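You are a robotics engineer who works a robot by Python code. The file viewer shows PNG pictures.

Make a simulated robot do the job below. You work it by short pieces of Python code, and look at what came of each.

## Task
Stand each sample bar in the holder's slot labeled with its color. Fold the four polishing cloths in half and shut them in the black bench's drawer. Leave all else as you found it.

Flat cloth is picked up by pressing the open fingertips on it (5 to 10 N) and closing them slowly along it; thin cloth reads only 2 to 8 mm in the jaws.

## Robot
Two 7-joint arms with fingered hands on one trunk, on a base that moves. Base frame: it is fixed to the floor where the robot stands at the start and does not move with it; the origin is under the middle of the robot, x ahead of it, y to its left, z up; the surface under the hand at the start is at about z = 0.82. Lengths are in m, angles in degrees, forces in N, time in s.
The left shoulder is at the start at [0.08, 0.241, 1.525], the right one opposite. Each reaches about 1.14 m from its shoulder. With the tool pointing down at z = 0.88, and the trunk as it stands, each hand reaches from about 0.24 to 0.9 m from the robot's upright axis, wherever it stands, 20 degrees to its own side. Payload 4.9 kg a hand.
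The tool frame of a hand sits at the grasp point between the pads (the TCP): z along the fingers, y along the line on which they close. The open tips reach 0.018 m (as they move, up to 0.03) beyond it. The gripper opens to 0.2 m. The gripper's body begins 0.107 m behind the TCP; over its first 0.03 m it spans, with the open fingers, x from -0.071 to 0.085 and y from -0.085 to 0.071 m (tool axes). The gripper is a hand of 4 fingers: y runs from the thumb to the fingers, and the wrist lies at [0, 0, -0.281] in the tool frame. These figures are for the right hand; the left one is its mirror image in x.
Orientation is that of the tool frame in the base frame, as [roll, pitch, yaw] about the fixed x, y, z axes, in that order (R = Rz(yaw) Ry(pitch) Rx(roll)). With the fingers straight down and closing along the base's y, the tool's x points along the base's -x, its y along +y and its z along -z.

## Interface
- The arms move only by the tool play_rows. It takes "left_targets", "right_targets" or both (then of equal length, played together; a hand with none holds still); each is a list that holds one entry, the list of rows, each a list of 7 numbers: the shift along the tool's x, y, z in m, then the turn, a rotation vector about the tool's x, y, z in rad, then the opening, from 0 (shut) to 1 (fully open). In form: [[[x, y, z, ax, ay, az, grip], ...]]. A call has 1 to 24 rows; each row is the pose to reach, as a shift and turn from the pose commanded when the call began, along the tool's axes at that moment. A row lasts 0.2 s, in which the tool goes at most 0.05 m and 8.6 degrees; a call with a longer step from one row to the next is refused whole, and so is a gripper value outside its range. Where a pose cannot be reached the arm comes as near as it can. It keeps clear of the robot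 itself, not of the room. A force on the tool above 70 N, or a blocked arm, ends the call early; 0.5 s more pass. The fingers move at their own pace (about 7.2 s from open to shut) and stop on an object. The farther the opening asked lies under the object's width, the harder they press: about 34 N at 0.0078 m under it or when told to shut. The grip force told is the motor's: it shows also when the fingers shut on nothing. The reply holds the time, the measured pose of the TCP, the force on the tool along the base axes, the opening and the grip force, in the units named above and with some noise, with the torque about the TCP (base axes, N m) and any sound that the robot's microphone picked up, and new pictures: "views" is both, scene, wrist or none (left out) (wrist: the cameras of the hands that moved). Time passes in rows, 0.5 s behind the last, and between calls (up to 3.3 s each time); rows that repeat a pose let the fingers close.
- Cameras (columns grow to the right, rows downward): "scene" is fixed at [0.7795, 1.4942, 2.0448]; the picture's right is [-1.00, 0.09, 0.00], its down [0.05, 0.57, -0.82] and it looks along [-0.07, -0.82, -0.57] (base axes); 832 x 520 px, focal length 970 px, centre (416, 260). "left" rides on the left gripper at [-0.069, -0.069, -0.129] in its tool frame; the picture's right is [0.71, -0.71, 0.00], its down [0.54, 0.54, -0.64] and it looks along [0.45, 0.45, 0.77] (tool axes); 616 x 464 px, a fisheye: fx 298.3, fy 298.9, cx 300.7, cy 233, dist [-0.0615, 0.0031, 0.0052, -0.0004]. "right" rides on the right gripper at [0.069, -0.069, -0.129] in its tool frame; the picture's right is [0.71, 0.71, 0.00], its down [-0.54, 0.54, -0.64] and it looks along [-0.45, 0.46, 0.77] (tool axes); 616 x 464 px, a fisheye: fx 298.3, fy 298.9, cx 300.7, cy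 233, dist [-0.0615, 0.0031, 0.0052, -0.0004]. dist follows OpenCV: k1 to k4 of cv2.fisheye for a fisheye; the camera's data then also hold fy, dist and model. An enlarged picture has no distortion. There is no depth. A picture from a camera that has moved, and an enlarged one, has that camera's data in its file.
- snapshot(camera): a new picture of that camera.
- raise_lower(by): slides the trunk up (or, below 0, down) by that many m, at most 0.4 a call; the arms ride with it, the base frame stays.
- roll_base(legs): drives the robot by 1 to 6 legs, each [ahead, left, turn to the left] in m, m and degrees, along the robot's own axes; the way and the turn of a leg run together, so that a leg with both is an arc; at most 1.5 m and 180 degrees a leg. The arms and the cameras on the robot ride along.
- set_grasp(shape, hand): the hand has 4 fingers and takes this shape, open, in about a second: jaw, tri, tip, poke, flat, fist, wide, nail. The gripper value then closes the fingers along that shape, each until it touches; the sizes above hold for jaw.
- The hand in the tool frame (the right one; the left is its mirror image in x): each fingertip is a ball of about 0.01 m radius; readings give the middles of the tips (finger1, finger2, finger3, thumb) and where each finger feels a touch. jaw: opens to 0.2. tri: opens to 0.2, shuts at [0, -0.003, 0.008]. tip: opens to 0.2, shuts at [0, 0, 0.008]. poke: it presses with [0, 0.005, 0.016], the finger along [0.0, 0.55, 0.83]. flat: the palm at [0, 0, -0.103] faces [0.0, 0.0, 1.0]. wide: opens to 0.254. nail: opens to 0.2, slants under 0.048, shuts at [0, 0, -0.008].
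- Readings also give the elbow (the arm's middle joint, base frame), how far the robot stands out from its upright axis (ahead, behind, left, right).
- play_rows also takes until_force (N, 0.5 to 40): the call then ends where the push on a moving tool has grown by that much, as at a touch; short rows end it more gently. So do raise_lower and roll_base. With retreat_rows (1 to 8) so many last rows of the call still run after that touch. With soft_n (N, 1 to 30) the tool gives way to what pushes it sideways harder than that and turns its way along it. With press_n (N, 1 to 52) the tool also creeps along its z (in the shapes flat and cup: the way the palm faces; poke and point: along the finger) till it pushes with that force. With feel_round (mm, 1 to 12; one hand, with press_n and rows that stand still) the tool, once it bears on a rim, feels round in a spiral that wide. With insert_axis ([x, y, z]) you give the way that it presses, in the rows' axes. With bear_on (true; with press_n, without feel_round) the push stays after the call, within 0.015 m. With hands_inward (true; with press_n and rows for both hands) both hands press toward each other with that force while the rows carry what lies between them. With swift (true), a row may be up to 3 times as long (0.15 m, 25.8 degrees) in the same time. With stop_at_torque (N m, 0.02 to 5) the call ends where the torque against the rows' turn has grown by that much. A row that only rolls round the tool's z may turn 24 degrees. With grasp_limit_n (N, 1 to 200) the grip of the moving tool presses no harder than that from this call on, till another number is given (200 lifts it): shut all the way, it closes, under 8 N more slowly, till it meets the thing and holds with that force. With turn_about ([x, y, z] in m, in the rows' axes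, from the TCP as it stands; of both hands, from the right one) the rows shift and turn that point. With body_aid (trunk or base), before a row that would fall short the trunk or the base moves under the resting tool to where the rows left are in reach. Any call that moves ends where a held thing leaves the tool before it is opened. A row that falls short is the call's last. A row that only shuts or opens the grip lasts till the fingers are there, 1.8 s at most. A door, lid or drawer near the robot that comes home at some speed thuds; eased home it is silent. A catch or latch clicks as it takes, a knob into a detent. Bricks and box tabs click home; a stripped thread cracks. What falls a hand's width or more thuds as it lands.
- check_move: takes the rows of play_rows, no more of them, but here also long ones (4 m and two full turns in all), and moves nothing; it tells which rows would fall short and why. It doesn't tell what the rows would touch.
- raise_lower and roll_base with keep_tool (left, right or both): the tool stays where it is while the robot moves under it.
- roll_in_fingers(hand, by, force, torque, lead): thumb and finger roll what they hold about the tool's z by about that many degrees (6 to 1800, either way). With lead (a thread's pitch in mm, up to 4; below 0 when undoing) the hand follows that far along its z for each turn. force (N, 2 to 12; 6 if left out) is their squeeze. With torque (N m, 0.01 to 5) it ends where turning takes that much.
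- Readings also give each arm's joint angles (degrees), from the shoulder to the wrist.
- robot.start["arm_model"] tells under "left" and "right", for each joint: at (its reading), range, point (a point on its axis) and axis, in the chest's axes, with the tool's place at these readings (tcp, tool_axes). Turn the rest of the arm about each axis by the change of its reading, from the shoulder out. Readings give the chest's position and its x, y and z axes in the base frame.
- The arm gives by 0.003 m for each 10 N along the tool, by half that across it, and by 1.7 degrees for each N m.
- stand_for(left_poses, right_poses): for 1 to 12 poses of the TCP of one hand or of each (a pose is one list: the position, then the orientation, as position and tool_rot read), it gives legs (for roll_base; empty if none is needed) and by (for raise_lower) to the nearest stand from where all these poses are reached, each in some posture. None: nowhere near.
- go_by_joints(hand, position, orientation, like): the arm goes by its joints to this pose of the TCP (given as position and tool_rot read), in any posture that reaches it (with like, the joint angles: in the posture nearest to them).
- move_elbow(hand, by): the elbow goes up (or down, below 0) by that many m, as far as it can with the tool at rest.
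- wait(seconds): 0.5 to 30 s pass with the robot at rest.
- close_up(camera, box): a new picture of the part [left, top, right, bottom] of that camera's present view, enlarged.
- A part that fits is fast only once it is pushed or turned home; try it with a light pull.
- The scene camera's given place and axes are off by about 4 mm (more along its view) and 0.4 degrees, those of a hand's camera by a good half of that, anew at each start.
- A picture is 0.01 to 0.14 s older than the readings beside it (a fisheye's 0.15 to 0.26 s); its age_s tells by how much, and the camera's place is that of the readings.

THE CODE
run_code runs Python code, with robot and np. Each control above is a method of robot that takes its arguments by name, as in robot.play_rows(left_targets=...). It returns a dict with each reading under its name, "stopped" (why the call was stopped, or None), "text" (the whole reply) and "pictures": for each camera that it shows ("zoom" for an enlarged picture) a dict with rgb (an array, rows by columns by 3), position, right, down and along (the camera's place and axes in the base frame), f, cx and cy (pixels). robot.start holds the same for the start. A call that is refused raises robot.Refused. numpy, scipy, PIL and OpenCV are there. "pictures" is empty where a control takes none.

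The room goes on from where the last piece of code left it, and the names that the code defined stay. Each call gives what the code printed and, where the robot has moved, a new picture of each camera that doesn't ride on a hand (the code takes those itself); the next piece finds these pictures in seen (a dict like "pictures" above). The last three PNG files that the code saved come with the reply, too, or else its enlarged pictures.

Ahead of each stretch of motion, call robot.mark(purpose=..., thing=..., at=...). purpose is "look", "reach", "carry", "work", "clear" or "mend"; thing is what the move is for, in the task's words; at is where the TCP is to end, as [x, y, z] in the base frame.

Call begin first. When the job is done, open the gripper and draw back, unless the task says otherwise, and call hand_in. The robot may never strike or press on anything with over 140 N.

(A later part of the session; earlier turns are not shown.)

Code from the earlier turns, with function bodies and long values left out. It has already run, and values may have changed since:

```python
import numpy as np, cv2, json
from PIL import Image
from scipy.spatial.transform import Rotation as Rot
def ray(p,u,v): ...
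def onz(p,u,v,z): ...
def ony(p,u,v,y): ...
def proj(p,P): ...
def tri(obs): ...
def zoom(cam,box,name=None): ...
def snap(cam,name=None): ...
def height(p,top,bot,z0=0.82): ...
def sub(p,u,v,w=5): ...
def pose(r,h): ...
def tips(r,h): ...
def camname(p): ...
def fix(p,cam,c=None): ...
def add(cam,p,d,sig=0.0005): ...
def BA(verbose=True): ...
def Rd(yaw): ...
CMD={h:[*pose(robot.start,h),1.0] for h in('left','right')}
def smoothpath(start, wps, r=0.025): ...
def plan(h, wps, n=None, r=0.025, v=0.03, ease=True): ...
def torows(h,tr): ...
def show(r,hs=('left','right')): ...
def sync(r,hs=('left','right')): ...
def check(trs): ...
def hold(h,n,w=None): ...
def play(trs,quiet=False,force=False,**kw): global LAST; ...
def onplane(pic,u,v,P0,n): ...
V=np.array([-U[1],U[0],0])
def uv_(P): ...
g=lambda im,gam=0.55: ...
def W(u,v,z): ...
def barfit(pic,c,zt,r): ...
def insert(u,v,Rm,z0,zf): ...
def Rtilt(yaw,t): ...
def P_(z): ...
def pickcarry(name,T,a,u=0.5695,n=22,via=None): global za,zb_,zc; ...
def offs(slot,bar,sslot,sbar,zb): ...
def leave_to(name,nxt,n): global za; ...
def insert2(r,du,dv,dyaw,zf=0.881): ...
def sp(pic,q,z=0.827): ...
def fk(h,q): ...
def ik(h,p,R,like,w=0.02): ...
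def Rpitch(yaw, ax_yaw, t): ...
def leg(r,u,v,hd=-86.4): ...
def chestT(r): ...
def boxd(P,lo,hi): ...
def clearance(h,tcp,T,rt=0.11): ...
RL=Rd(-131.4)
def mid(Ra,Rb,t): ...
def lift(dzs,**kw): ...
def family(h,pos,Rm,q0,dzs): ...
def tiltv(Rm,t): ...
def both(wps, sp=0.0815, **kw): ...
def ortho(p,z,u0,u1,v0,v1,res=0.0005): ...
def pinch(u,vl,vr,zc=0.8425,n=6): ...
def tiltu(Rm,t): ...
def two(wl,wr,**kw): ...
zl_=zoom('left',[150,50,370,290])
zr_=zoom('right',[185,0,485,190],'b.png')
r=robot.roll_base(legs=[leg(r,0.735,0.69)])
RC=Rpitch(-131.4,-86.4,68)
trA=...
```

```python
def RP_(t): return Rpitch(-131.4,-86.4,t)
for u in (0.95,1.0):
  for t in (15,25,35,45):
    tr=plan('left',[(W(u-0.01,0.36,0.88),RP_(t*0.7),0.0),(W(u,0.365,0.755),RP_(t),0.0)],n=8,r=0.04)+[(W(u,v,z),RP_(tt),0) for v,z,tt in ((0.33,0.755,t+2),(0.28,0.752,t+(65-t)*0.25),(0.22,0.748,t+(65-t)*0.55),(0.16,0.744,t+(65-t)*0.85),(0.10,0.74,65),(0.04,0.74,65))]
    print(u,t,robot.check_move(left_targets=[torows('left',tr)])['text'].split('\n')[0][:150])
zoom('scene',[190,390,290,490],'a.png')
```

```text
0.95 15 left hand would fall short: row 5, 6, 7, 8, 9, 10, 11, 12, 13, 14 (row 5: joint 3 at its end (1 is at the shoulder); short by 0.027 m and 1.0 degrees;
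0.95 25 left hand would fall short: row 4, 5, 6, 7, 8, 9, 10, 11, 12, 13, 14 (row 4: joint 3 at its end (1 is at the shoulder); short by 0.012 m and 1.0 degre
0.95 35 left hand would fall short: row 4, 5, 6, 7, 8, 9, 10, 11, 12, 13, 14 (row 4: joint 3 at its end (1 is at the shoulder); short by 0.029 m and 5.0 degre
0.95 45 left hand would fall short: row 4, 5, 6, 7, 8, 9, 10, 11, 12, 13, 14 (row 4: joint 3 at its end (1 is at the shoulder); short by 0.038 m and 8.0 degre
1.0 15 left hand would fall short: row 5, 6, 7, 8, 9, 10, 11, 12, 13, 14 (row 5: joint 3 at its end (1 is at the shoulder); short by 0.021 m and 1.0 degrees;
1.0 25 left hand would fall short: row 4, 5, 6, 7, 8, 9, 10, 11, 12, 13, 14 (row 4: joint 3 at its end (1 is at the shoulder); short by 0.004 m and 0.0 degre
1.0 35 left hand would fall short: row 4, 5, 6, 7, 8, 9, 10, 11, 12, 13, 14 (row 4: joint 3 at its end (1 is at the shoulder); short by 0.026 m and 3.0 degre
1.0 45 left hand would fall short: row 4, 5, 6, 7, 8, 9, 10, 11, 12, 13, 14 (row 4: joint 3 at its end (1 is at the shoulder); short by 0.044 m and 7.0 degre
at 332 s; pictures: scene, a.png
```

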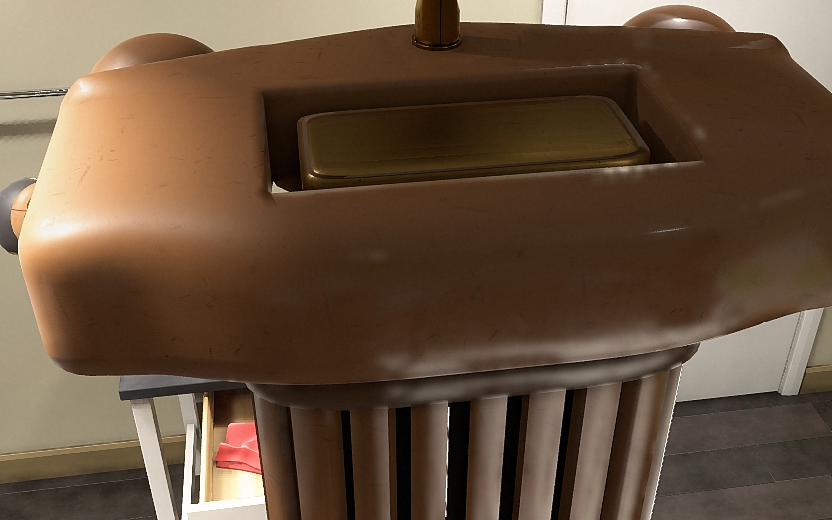

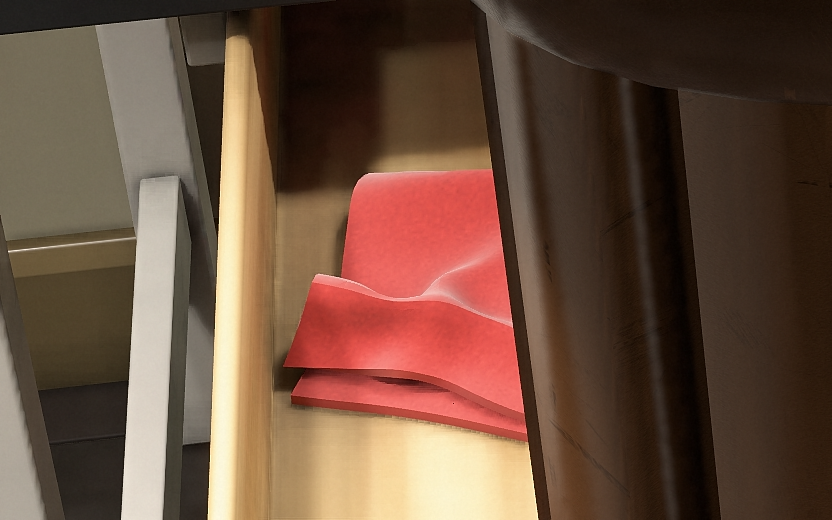

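```python
cp,cR=chestT(r); q0=np.array(r['left_joint angles'])
for pos,t in (((0.96,0.38,0.90),40),((0.98,0.38,0.90),50)):
  for like in ([0,-40,0,115,0,-25,-135.],[-20,-30,-20,115,0,-35,-120.],[-50,-30,-10,115,30,-35,-120.]):
    q1,e,el=ik('left',cR.T@(W(*pos)-cp),cR.T@RP_(t),np.array(like)); print(pos,t,q1,e,el)
    print('   ',[tuple(uv_(cp+cR@fk('left',q0+(q1-q0)*s_)[0]).round(2).tolist()) for s_ in np.linspace(0,1,7)])
```

```text
(0.96, 0.38, 0.9) 40 [   2.  -55.   -2.  132.   -2.  -38. -135.] 0.0 [-0.26  0.23 -0.29]
    [(0.82, 0.28, 0.93), (0.55, 0.29, 1.05), (0.44, 0.25, 1.2), (0.47, 0.18, 1.25), (0.58, 0.14, 1.17), (0.75, 0.21, 1.01), (0.96, 0.39, 0.9)]
(0.96, 0.38, 0.9) 40 [  -9.  -54.   -1.  132.  -11.  -39. -120.] 0.0 [-0.26  0.29 -0.3 ]
    [(0.82, 0.28, 0.93), (0.54, 0.29, 1.05), (0.43, 0.27, 1.2), (0.44, 0.21, 1.25), (0.55, 0.18, 1.16), (0.72, 0.24, 1.0), (0.96, 0.38, 0.9)]
(0.96, 0.38, 0.9) 40 [ -12.  -54.   -0.  132.  -13.  -39. -116.] 0.0 [-0.26  0.31 -0.3 ]
    [(0.82, 0.28, 0.93), (0.54, 0.29, 1.05), (0.42, 0.27, 1.2), (0.44, 0.21, 1.25), (0.54, 0.18, 1.16), (0.72, 0.24, 1.0), (0.96, 0.38, 0.9)]
(0.98, 0.38, 0.9) 50 [  -0.  -57.    1.  127.    1.  -20. -135.] 0.0 [-0.28  0.25 -0.28]
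    [(0.82, 0.28, 0.93), (0.54, 0.28, 1.05), (0.43, 0.24, 1.21), (0.46, 0.16, 1.26), (0.59, 0.13, 1.17), (0.76, 0.2, 1.0), (0.98, 0.38, 0.9)]
(0.98, 0.38, 0.9) 50 [  -6.  -57.    1.  127.  -10.  -21. -122.] 0.0 [-0.28  0.28 -0.28]
    [(0.82, 0.28, 0.93), (0.53, 0.28, 1.05), (0.42, 0.25, 1.21), (0.45, 0.17, 1.26), (0.57, 0.14, 1.16), (0.75, 0.22, 0.99), (0.98, 0.38, 0.9)]
(0.98, 0.38, 0.9) 50 [  -3.  -57.    1.  127.   -4.  -20. -129.] 0.0 [-0.28  0.26 -0.28]
    [(0.82, 0.28, 0.93), (0.54, 0.28, 1.05), (0.42, 0.25, 1.21), (0.45, 0.17, 1.26), (0.58, 0.13, 1.17), (0.75, 0.21, 1.0), (0.98, 0.38, 0.9)]
at 332 s; pictures: none, as the robot has not moved
```

```python
def RPR(t): return Rpitch(48.6,-86.4,t)
def ext(t):
    a=np.radians(t); return max(0.008*np.sin(a)+0.007*np.cos(a)+0.01,0.027*np.cos(a)-0.012*np.sin(a)+0.011,0.046*np.cos(a)-0.045*np.sin(a)+0.013)
uR=0.672
trA=plan('right',[(W(uR,0.392,0.87),RPR(0),0.0),(W(uR,0.394,0.74),RPR(0),0.0)],n=10,r=0.05)
trA=[(p,R,0.0) for p,R,_ in trA]
def pushrow(vp):
    t=float(np.clip((0.315-vp)/(0.315-0.075),0,1)); t=np.degrees(np.arcsin(t*np.sin(np.radians(66))))
    return (W(uR,vp+ext(t),0.74),RPR(t),0.0)
push=[pushrow(vp) for vp in np.linspace(0.318,0.05,14)]
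trL=plan('left',[(W(0.93,0.26,0.95),None,None)],n=10)
check({'right':trA+push,'left':trL+[trL[-1]]*14})
print([(round(float(p@V),3)) for p,_,_ in push])
```

```text
every row is in reach
left fingertips at the last pose, as now bent (base frame): [[0.935, 0.34, 0.941], [0.89, 0.336, 0.941], [0.893, 0.292, 0.94], [0.937, 0.295, 0.941]]
right fingertips at the last pose, as now bent (base frame): [[0.689, 0.114, 0.716], [0.691, 0.095, 0.756], [0.646, 0.092, 0.756], [0.645, 0.11, 0.715]]
[0.377, 0.353, 0.329, 0.304, 0.279, 0.253, 0.227, 0.201, 0.178, 0.155, 0.132, 0.112, 0.091, 0.07]
at 332 s; pictures: scene
```

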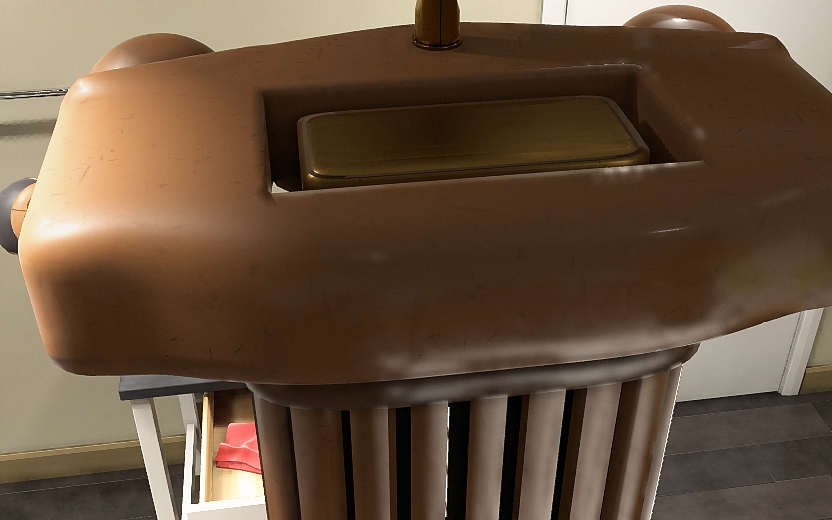

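```python
robot.mark(purpose='reach',thing="black bench's drawer",at=list(W(uR,0.394,0.74)))
r=play({'right':trA,'left':trL})
robot.mark(purpose='work',thing="black bench's drawer",at=list(W(uR,0.048,0.74)))
s_=np.arange(1,25)/24; s_=0.6*s_+0.4*(3*s_**2-2*s_**3)
push=[pushrow(0.335+(0.06-0.335)*x) for x in s_]
print(max(np.degrees((Rot.from_matrix(a[1]).inv()*Rot.from_matrix(b[1])).magnitude()) for a,b in zip(push,push[1:])))
r=play({'right':push[:13]}); print(uv_(pose(r,'right')[0]))
snap('left','l.png');snap('right','r.png')
```

```text
t 334.5 stopped: None
right [0.6476, 0.4336, 0.7399] [-179.9, 0.0, 48.8] F [-1.0, 1.5, 0.0] w 0.0 gf 3.1 elb [0.267, 0.432, 1.186] q [50.1, 42.8, -141.0, 105.4, 26.7, -71.8, 44.7]
left [0.9144, 0.3155, 0.9485] [-179.9, 0.2, -131.4] F [-2.4, 1.3, 1.4] w 0.0432 gf 0.0 elb [1.276, 0.408, 1.41] q [53.4, 77.1, -130.3, 125.9, 53.3, -67.9, -49.9]
left joints allow a turn about the tool's z of: [140.0, -270.0] | right joints allow a turn about the tool's z of: [150.0, -240.0] | base [0.6902, 0.7367, -86.3] chest [0.6903, 0.7314, 1.5365] out [0.51, 0.3, 0.65, 0.51]
4.570644709773938
t 337.7 stopped: None
right [0.6602, 0.2599, 0.7376] [158.0, 20.5, 44.5] F [-4.1, 14.9, -4.3] w 0.0032 gf 3.7 elb [0.286, 0.43, 1.178] q [47.3, 40.8, -137.2, 96.3, -3.6, -67.6, 53.0]
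right_touch: [-, [-0.0053, 0.0362, -0.0055], [-0.0347, 0.0058, -0.0059], -] | right joints allow a turn about the tool's z of: [150.0, -260.0] | base [0.6902, 0.7367, -86.3] chest [0.6902, 0.7324, 1.5364] out [0.5, 0.3, 0.65, 0.5]
[0.6752 0.2179 0.7376]
at 338 s; pictures: scene, l.png, r.png
```

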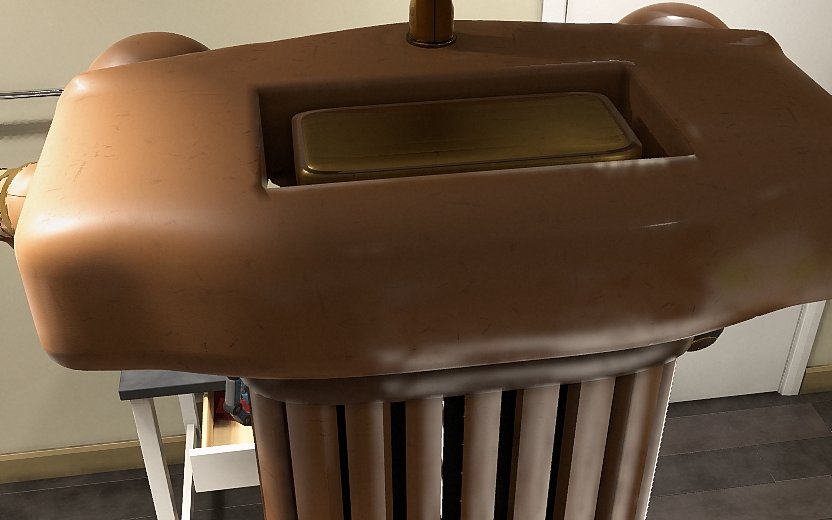

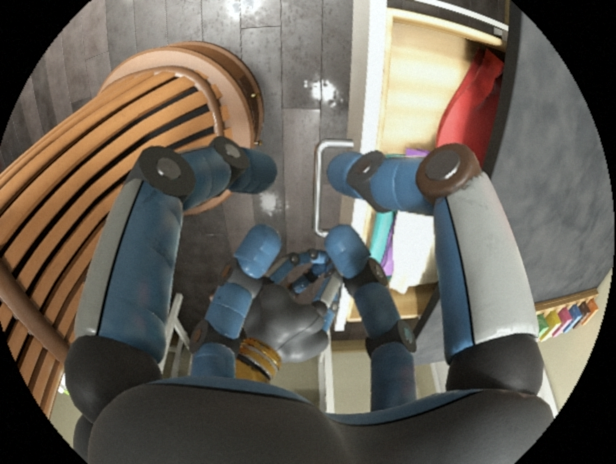

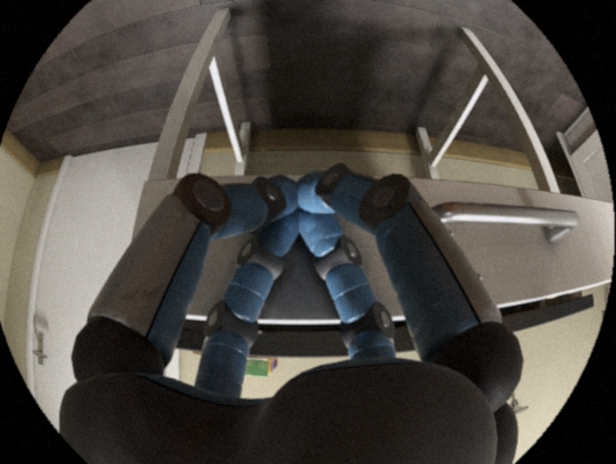

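```python
import inspect
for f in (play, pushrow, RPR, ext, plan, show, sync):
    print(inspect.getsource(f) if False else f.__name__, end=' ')
print()
for i,(p,R,g) in enumerate(push):
    print(i, np.round(uv_(p),3), np.round(p[2],3), g)
print(CMD['right'][0], uv_(CMD['right'][0]), CMD['right'][2])
snap('left','l.png'); snap('right','r.png')
```

```text
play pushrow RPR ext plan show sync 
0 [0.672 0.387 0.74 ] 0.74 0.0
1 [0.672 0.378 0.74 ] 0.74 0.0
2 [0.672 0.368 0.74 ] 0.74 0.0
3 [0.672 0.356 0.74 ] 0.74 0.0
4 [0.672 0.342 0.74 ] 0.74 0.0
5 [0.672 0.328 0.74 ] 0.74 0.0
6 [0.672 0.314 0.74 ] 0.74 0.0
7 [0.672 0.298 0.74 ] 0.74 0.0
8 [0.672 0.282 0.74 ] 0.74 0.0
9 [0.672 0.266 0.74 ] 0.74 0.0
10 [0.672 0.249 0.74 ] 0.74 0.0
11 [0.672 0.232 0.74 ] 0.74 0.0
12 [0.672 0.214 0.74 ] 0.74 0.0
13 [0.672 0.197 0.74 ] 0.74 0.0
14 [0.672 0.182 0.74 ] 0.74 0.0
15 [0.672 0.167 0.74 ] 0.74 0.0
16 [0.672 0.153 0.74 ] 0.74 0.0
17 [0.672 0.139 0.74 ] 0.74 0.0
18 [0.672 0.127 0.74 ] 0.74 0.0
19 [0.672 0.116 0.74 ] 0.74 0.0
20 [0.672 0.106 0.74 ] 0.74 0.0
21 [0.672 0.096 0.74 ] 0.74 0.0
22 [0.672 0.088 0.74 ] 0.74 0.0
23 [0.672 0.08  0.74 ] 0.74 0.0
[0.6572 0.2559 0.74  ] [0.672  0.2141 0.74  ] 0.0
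at 338 s; pictures: l.png, r.png
```

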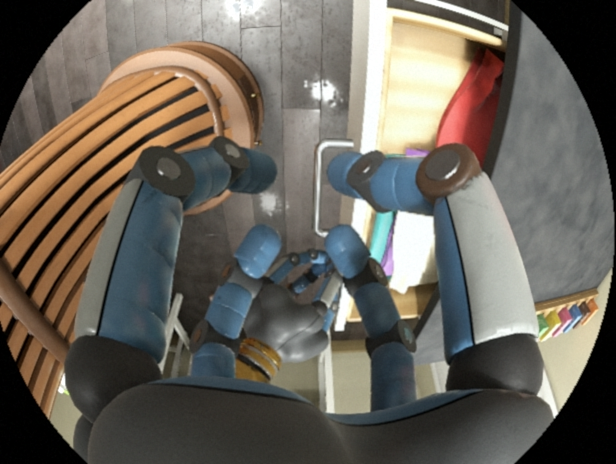

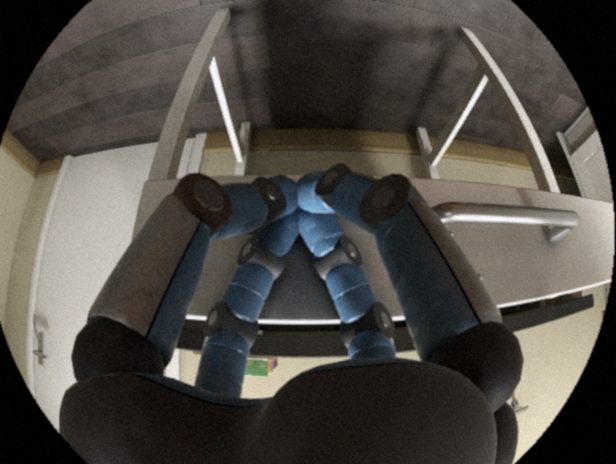

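```python
robot.mark(purpose='work', thing="black bench's drawer", at=[float(x) for x in W(uR,0.048,0.74)])
r=play({'right':push[13:]})
show(r)
snap('left','l.png'); snap('right','r.png')
```

```text
t 340.3 stopped: None
right [0.6685, 0.1267, 0.7369] [123.1, 40.1, 26.3] F [-3.1, 12.4, -4.1] w 0.0058 gf 2.9 elb [0.36, 0.452, 1.142] q [37.7, 31.5, -131.0, 68.9, -47.0, -65.5, 78.2]
right_touch: [-, -, [-0.0056, 0.0006, 0.0131], -] | right joints allow a turn about the tool's z of: [100.0, -270.0] | base [0.6902, 0.7367, -86.3] chest [0.6905, 0.732, 1.5369] out [0.63, 0.3, 0.65, 0.43]
t 340.3 stopped: None
left [0.9143, 0.3159, 0.9488] [-179.9, 0.2, -131.4] F [-1.3, 0.0, 1.8] w 0.0432 gf 0.2 elb [1.276, 0.407, 1.411] q [53.4, 77.0, -130.3, 125.9, 53.3, -67.9, -49.9]
right [0.6685, 0.1267, 0.7369] [123.1, 40.1, 26.3] F [-3.1, 12.4, -4.1] w 0.0058 gf 2.9 elb [0.36, 0.452, 1.142] q [37.7, 31.5, -131.0, 68.9, -47.0, -65.5, 78.2]
right_touch: [-, -, [-0.0056, 0.0006, 0.0131], -] | right joints allow a turn about the tool's z of: [100.0, -270.0] | base [0.6902, 0.7367, -86.3] chest [0.6905, 0.732, 1.5369] out [0.63, 0.3, 0.65, 0.43]
at 340 s; pictures: scene, l.png, r.png
```

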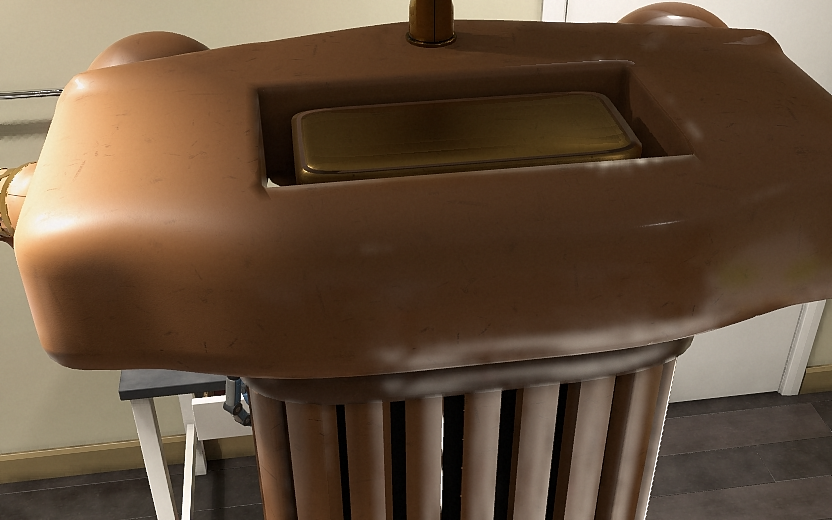

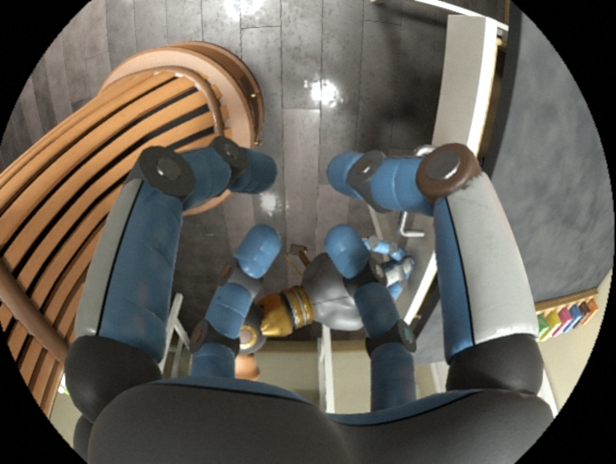

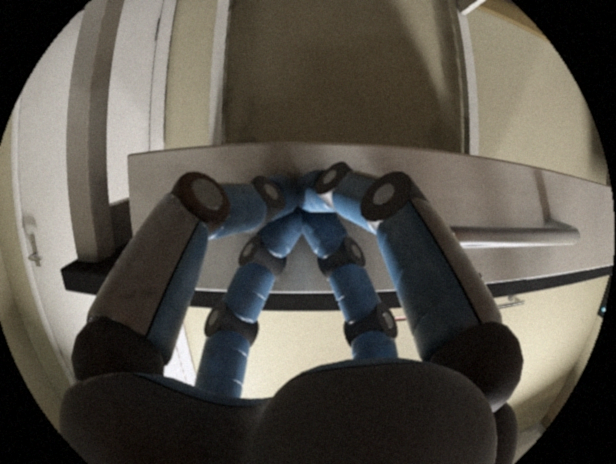

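```python
print(uv_(np.array(r['right']['position'])) if isinstance(r.get('right'),dict) and 'position' in r['right'] else list(r.keys()))
vs=[0.075,0.070,0.065,0.060,0.056,0.052,0.048,0.045,0.042,0.039,0.036,0.033]
tr=[(W(uR,v,0.74),RPR(66),0.0) for v in vs]
r=play({'right':tr},until_force=12)
print(r['text'][:900])
print(uv_(pose(r,'right')[0]))
snap('left','l.png'); snap('right','r.png')
```

```text
['stopped', 'text', 'clock', 'left_position', 'left_tool_rot', 'left_force', 'left_ft_torque', 'left_width', 'left_gripper_force', 'left_shape', 'left_fingertips', 'left_joint angles', 'left_elbow', 'right_position', 'right_tool_rot', 'right_force', 'right_ft_torque', 'right_width', 'right_gripper_force', 'right_shape', 'right_fingertips', 'right_touch', 'right_joint angles', 'right_elbow', "right joints allow a turn about the tool's z of", 'trunk travel left (down, up)', 'robot x, y, heading', 'stands out', 'chest position', 'chest axes', 'pictures']
t 343.1 stopped: stopped in row 11 (right hand): the force on the tool changed by as much as was asked; the commanded pose now lies on the row's line, as far along as the tool got
right [0.6704, 0.0906, 0.7371] [123.1, 40.2, 26.3] F [-1.2, 6.0, -0.1] w 0.006 gf 3.0 elb [0.371, 0.441, 1.144] q [34.3, 31.8, -125.7, 65.3, -46.7, -61.9, 78.0]
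right_touch: [-, -, [-0.0044, 0.0047, 0.0115], -] | right joints allow a turn about the tool's z of: [110.0, -270.0] | heard: thud | stopped in row 11 (right hand): the force on the tool changed by as much as was asked; the commanded pose now lies on the row's line, as far along as the tool got | base [0.6873, 0.7354, -86.6] chest [0.6908, 0.7311, 1.5368] out [0.67, 0.3, 0.65, 0.42]
clock: 343.1
left_position: [0.9145, 0.3156, 0.9486]
left_tool_rot: [-179.9, 0.2, -131.4]
left_force: [-1.2, -0.1, 2.4]
left_ft_torque: [0.14, -0.29, -0.01]
left_width: 0.0432
left_gripper_force: 0.0
left_shape: jaw
left_fingertips: [[-0.0326, -0.0008, 0.0078], [0.0001, 0.031, 0.0079], [0.0322, -0.0004, 0.0091], [0.0, -0.0307, 0.008]]
left_joint angles: [53.4, 77.0, -130.3, 125.9, 53.2, -67.9, -49.8]
left_elbow: [1.276, 0.407, 1.41]
right_position: [0.6704, 0.0906, 0.7371]
right_tool_rot: [123.1, 40.2, 26.3]
right_force: [-1.2, 6.0, -0.1]
right_ft_torque: [0.45, 0.02, -0.3]
right_width: 0.006
right_gripper_force: 3.0
right_shape: tri
right_fingertips: [[0.0134, -0.0024, 0.0082], [0.0034, 0.0119, 0.0068], [-0.0074, 0.0015, 0.0057], [-0.0003, -0.0127, 0.0085]]
right_touch: [-, -, [-0.0044, 0.0047, 0.0115], -]
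right_joint angles: [34.3, 31.8, -125.7, 65.3, -46.7, -61.9, 78.0]
right_elbow: [
[0.6748 0.0483 0.7371]
at 344 s; pictures: scene, l.png, r.png
```

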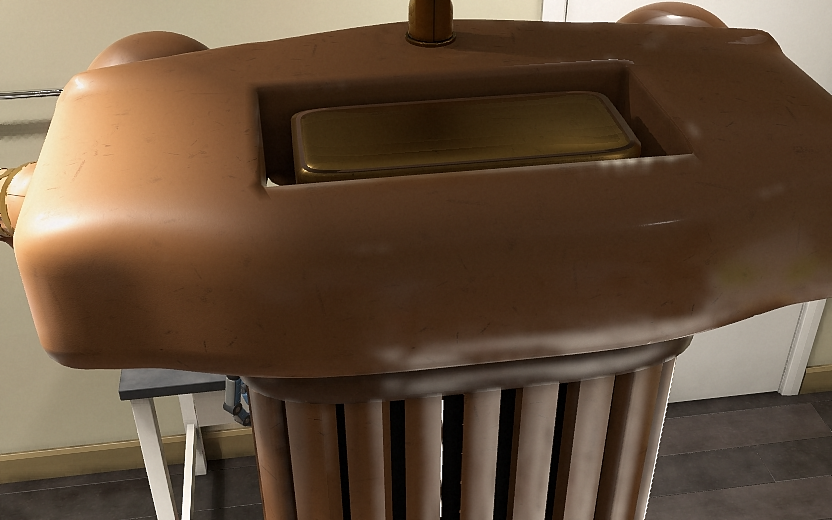

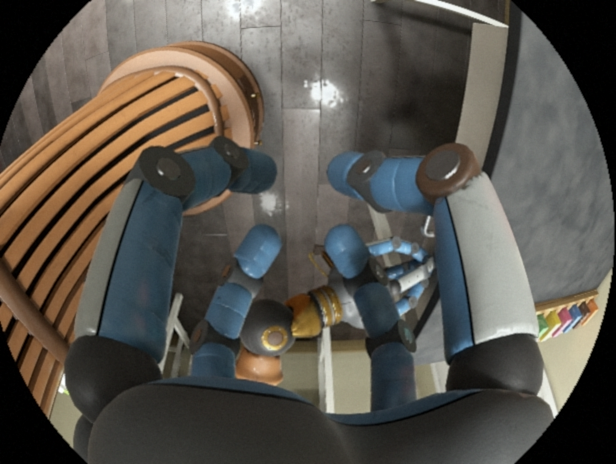

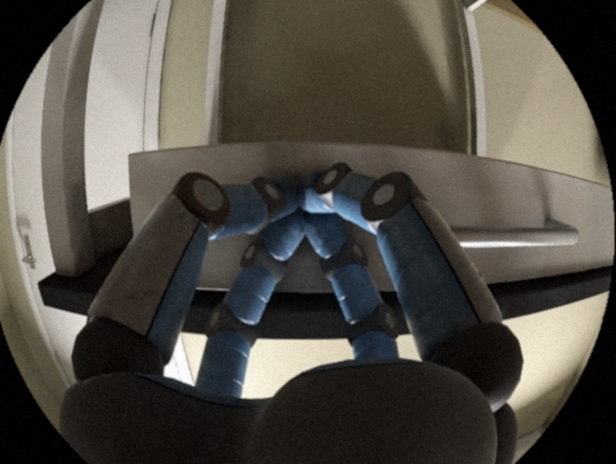

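```python
sync(r,['left','right'])
print(uv_(CMD['right'][0]), CMD['right'][2], CMD['left'][2])
N=16
def sm(x): return x*x*(3-2*x)
p0=uv_(CMD['right'][0])
trR=[];trL=[]
for i in range(1,N+1):
    s=i/N
    e=sm(s)
    v=p0[1]+(0.21-p0[1])*(1-(1-s)**1.8)*min(1,0.4+s*2)
    t=66+(30-66)*np.clip((v-0.06)/(0.21-0.06),0,1)
    k=sm(np.clip((s-0.25)/0.75,0,1))
    z=0.74+(0.96-0.74)*k
    u=uR+(0.58-uR)*k
    g=0.42*np.clip((s-0.15)/0.85,0,1)
    trR.append((W(u,v,z),RPR(t),g))
    trL.append((CMD['left'][0]+np.array([0,0,0.0]),CMD['left'][1],CMD['left'][2]+(0.42-CMD['left'][2])*s))
    print(i,round(u,3),round(v,3),round(z,3),round(t,1),round(g,2),'wrist v',round(v+0.281*np.sin(np.radians(t)),3))
print(check({'left':trL,'right':trR}))
```

```text
[0.6748 0.0483 0.7371] 0.0 0.21999999999999997
1 0.672 0.058 0.74 66.0 0.0 wrist v 0.314
2 0.672 0.071 0.74 63.4 0.0 wrist v 0.322
3 0.672 0.087 0.74 59.4 0.02 wrist v 0.329
4 0.672 0.107 0.74 54.7 0.05 wrist v 0.336
5 0.67 0.128 0.744 49.8 0.08 wrist v 0.342
6 0.665 0.141 0.756 46.7 0.11 wrist v 0.345
7 0.658 0.153 0.774 43.8 0.14 wrist v 0.347
8 0.648 0.164 0.797 41.1 0.17 wrist v 0.348
9 0.637 0.173 0.823 38.8 0.2 wrist v 0.349
10 0.626 0.182 0.85 36.6 0.23 wrist v 0.35
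11 0.615 0.19 0.877 34.8 0.27 wrist v 0.35
12 0.604 0.197 0.903 33.2 0.3 wrist v 0.351
13 0.594 0.202 0.926 31.9 0.33 wrist v 0.351
14 0.587 0.206 0.944 30.9 0.36 wrist v 0.351
15 0.582 0.209 0.956 30.3 0.39 wrist v 0.351
16 0.58 0.21 0.96 30.0 0.42 wrist v 0.35
every row is in reach
left fingertips at the last pose, as now bent (base frame): [[0.935, 0.34, 0.941], [0.89, 0.336, 0.941], [0.892, 0.292, 0.94], [0.937, 0.295, 0.941]]
right fingertips at the last pose, as now bent (base frame): [[0.571, 0.251, 0.948], [0.576, 0.238, 0.957], [0.559, 0.236, 0.959], [0.555, 0.248, 0.949]]
None
at 346 s; pictures: scene
```

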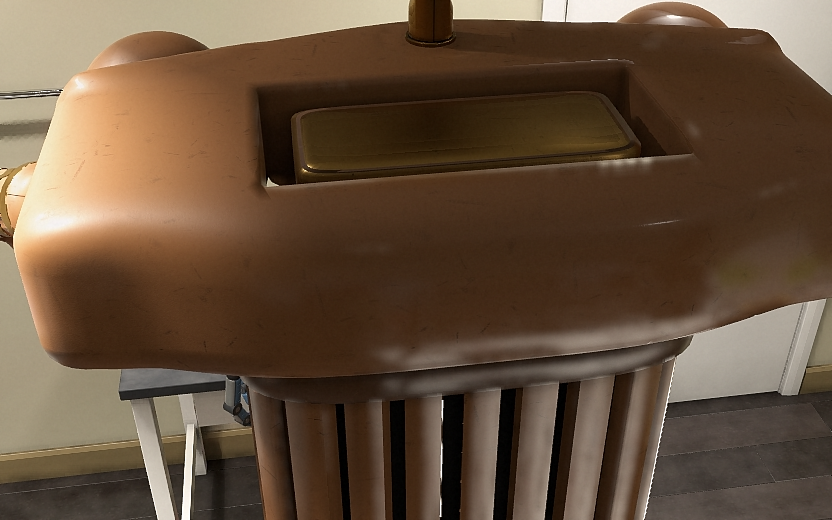

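```python
robot.mark(purpose='clear', thing="black bench's drawer", at=[float(x) for x in trR[-1][0]])
r=play({'left':trL,'right':trR})
pl=snap('left','l.png'); pr=snap('right','r.png')
```

```text
t 350.2 stopped: None
left [0.9137, 0.3158, 0.9489] [-179.9, 0.2, -131.4] F [-1.1, 0.1, 2.7] w 0.0842 gf 0.0 elb [1.276, 0.408, 1.411] q [53.4, 77.0, -130.4, 125.8, 53.1, -67.9, -49.8]
right [0.5635, 0.2455, 0.96] [157.1, 20.9, 44.1] F [-1.0, 1.6, -0.8] w 0.0839 gf 0.1 elb [0.15, 0.417, 1.295] q [61.0, 61.0, -135.4, 131.4, 7.2, -80.8, 46.6]
left joints allow a turn about the tool's z of: [140.0, -280.0] | right joints allow a turn about the tool's z of: [170.0, -250.0] | base [0.6872, 0.7357, -86.7] chest [0.6895, 0.7312, 1.5378] out [0.54, 0.3, 0.65, 0.63]
at 350 s; pictures: scene, l.png, r.png
```

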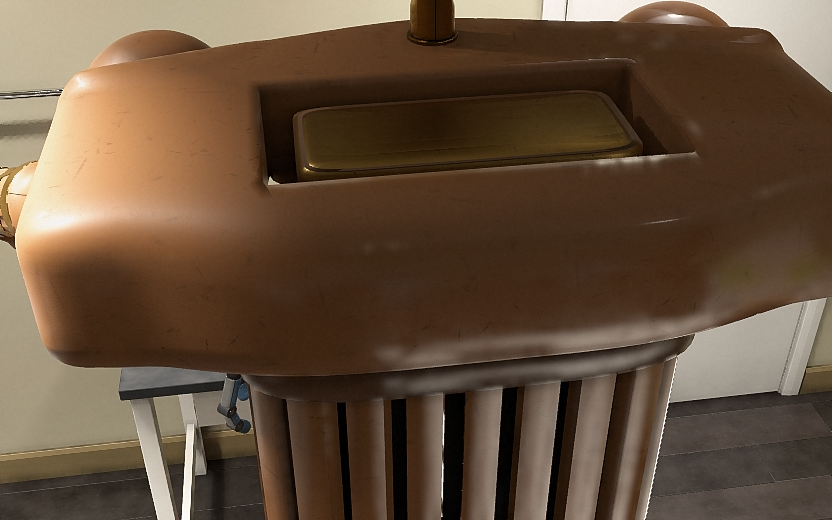

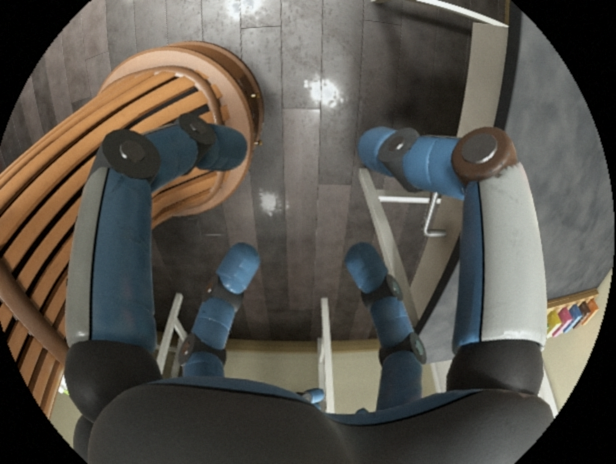

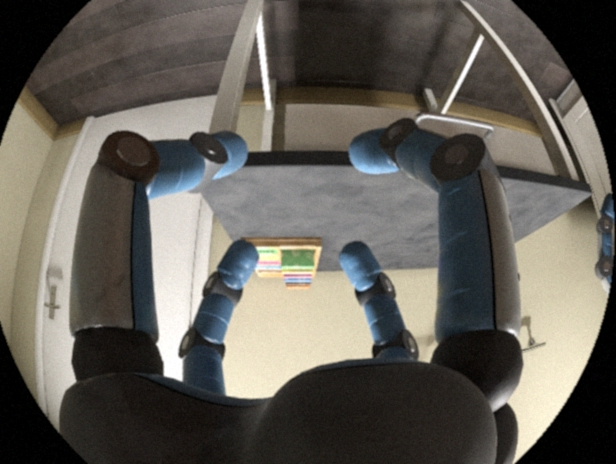

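```python
z1=zoom('right',[235,220,345,303],'z1.png')
z2=zoom('left',[370,10,570,300],'z2.png')
z3=zoom('right',[230,60,600,220],'z3.png')
```

```text
at 350 s; pictures: z1.png, z2.png, z3.png
```

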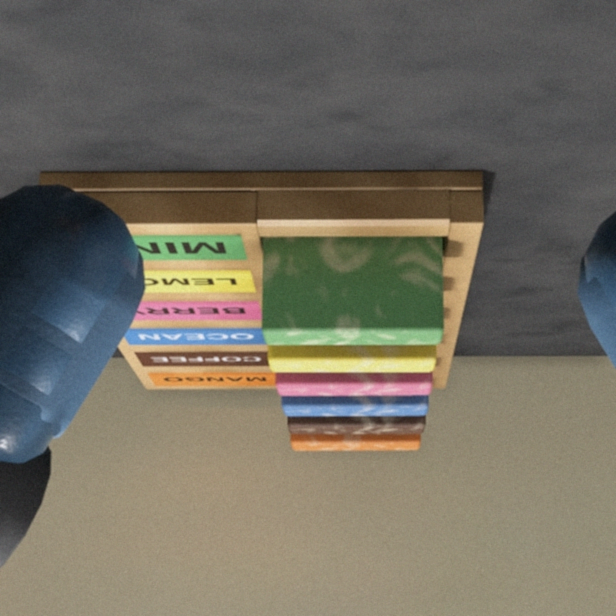

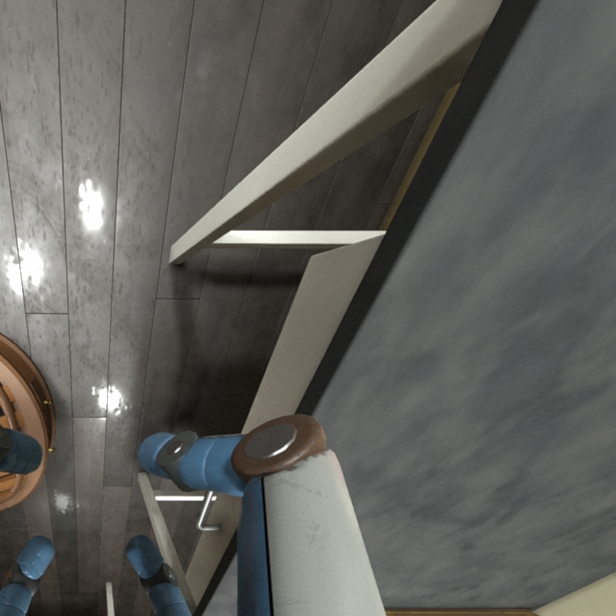

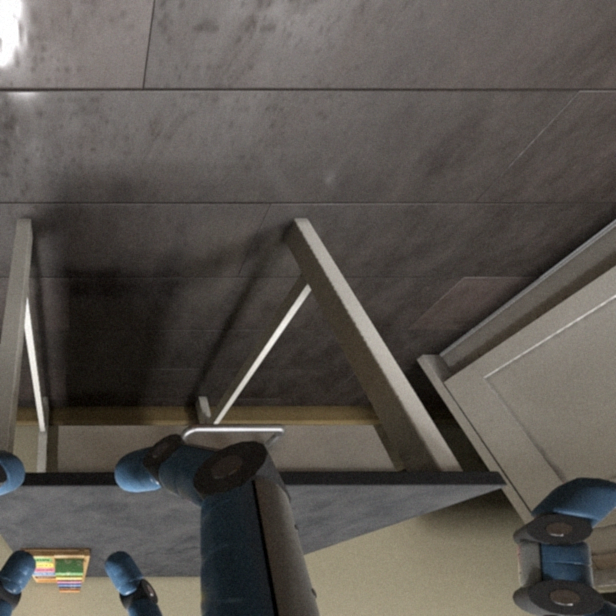

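```python
z4=zoom('right',[405,100,505,150],'z4.png')
z5=zoom('left',[405,180,465,250],'z5.png')
def rayp(p,px,py):
    d=np.array(p['along'])+np.array(p['right'])*(px-p['cx'])/p['f']+np.array(p['down'])*(py-p['cy'])/p['f']
    return np.array(p['position']),d
def atz(p,px,py,z):
    o,d=rayp(p,px,py); return o+d*(z-o[2])/d[2]
print('right', uv_(atz(z3,235,430,0.74)))
print('left', uv_(atz(z2,204,510,0.74)))
```

```text
right [0.8156 0.0651 0.74  ]
left [0.7845 0.0639 0.74  ]
at 350 s; pictures: z4.png, z5.png
```

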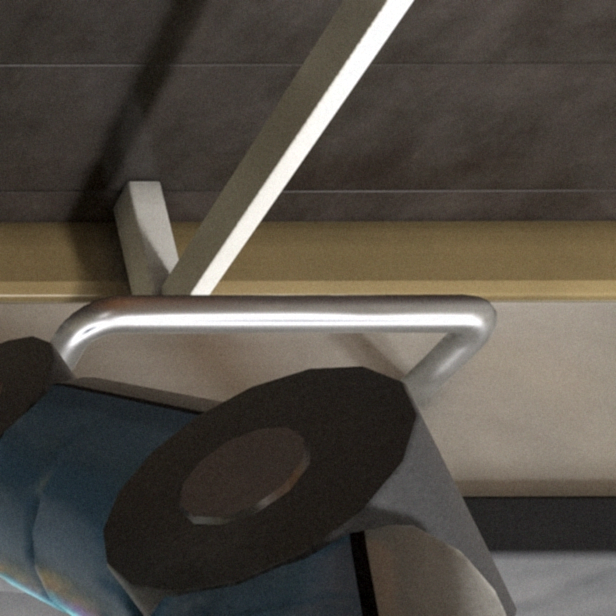

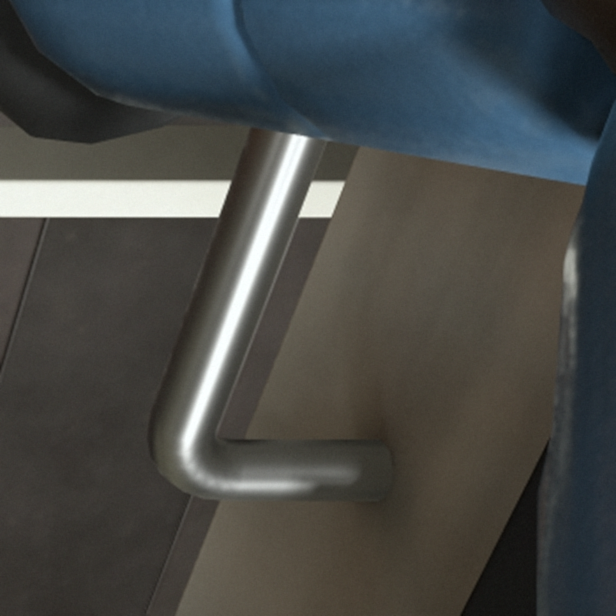

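Request:
hand_in()

```text
Handed in.
```

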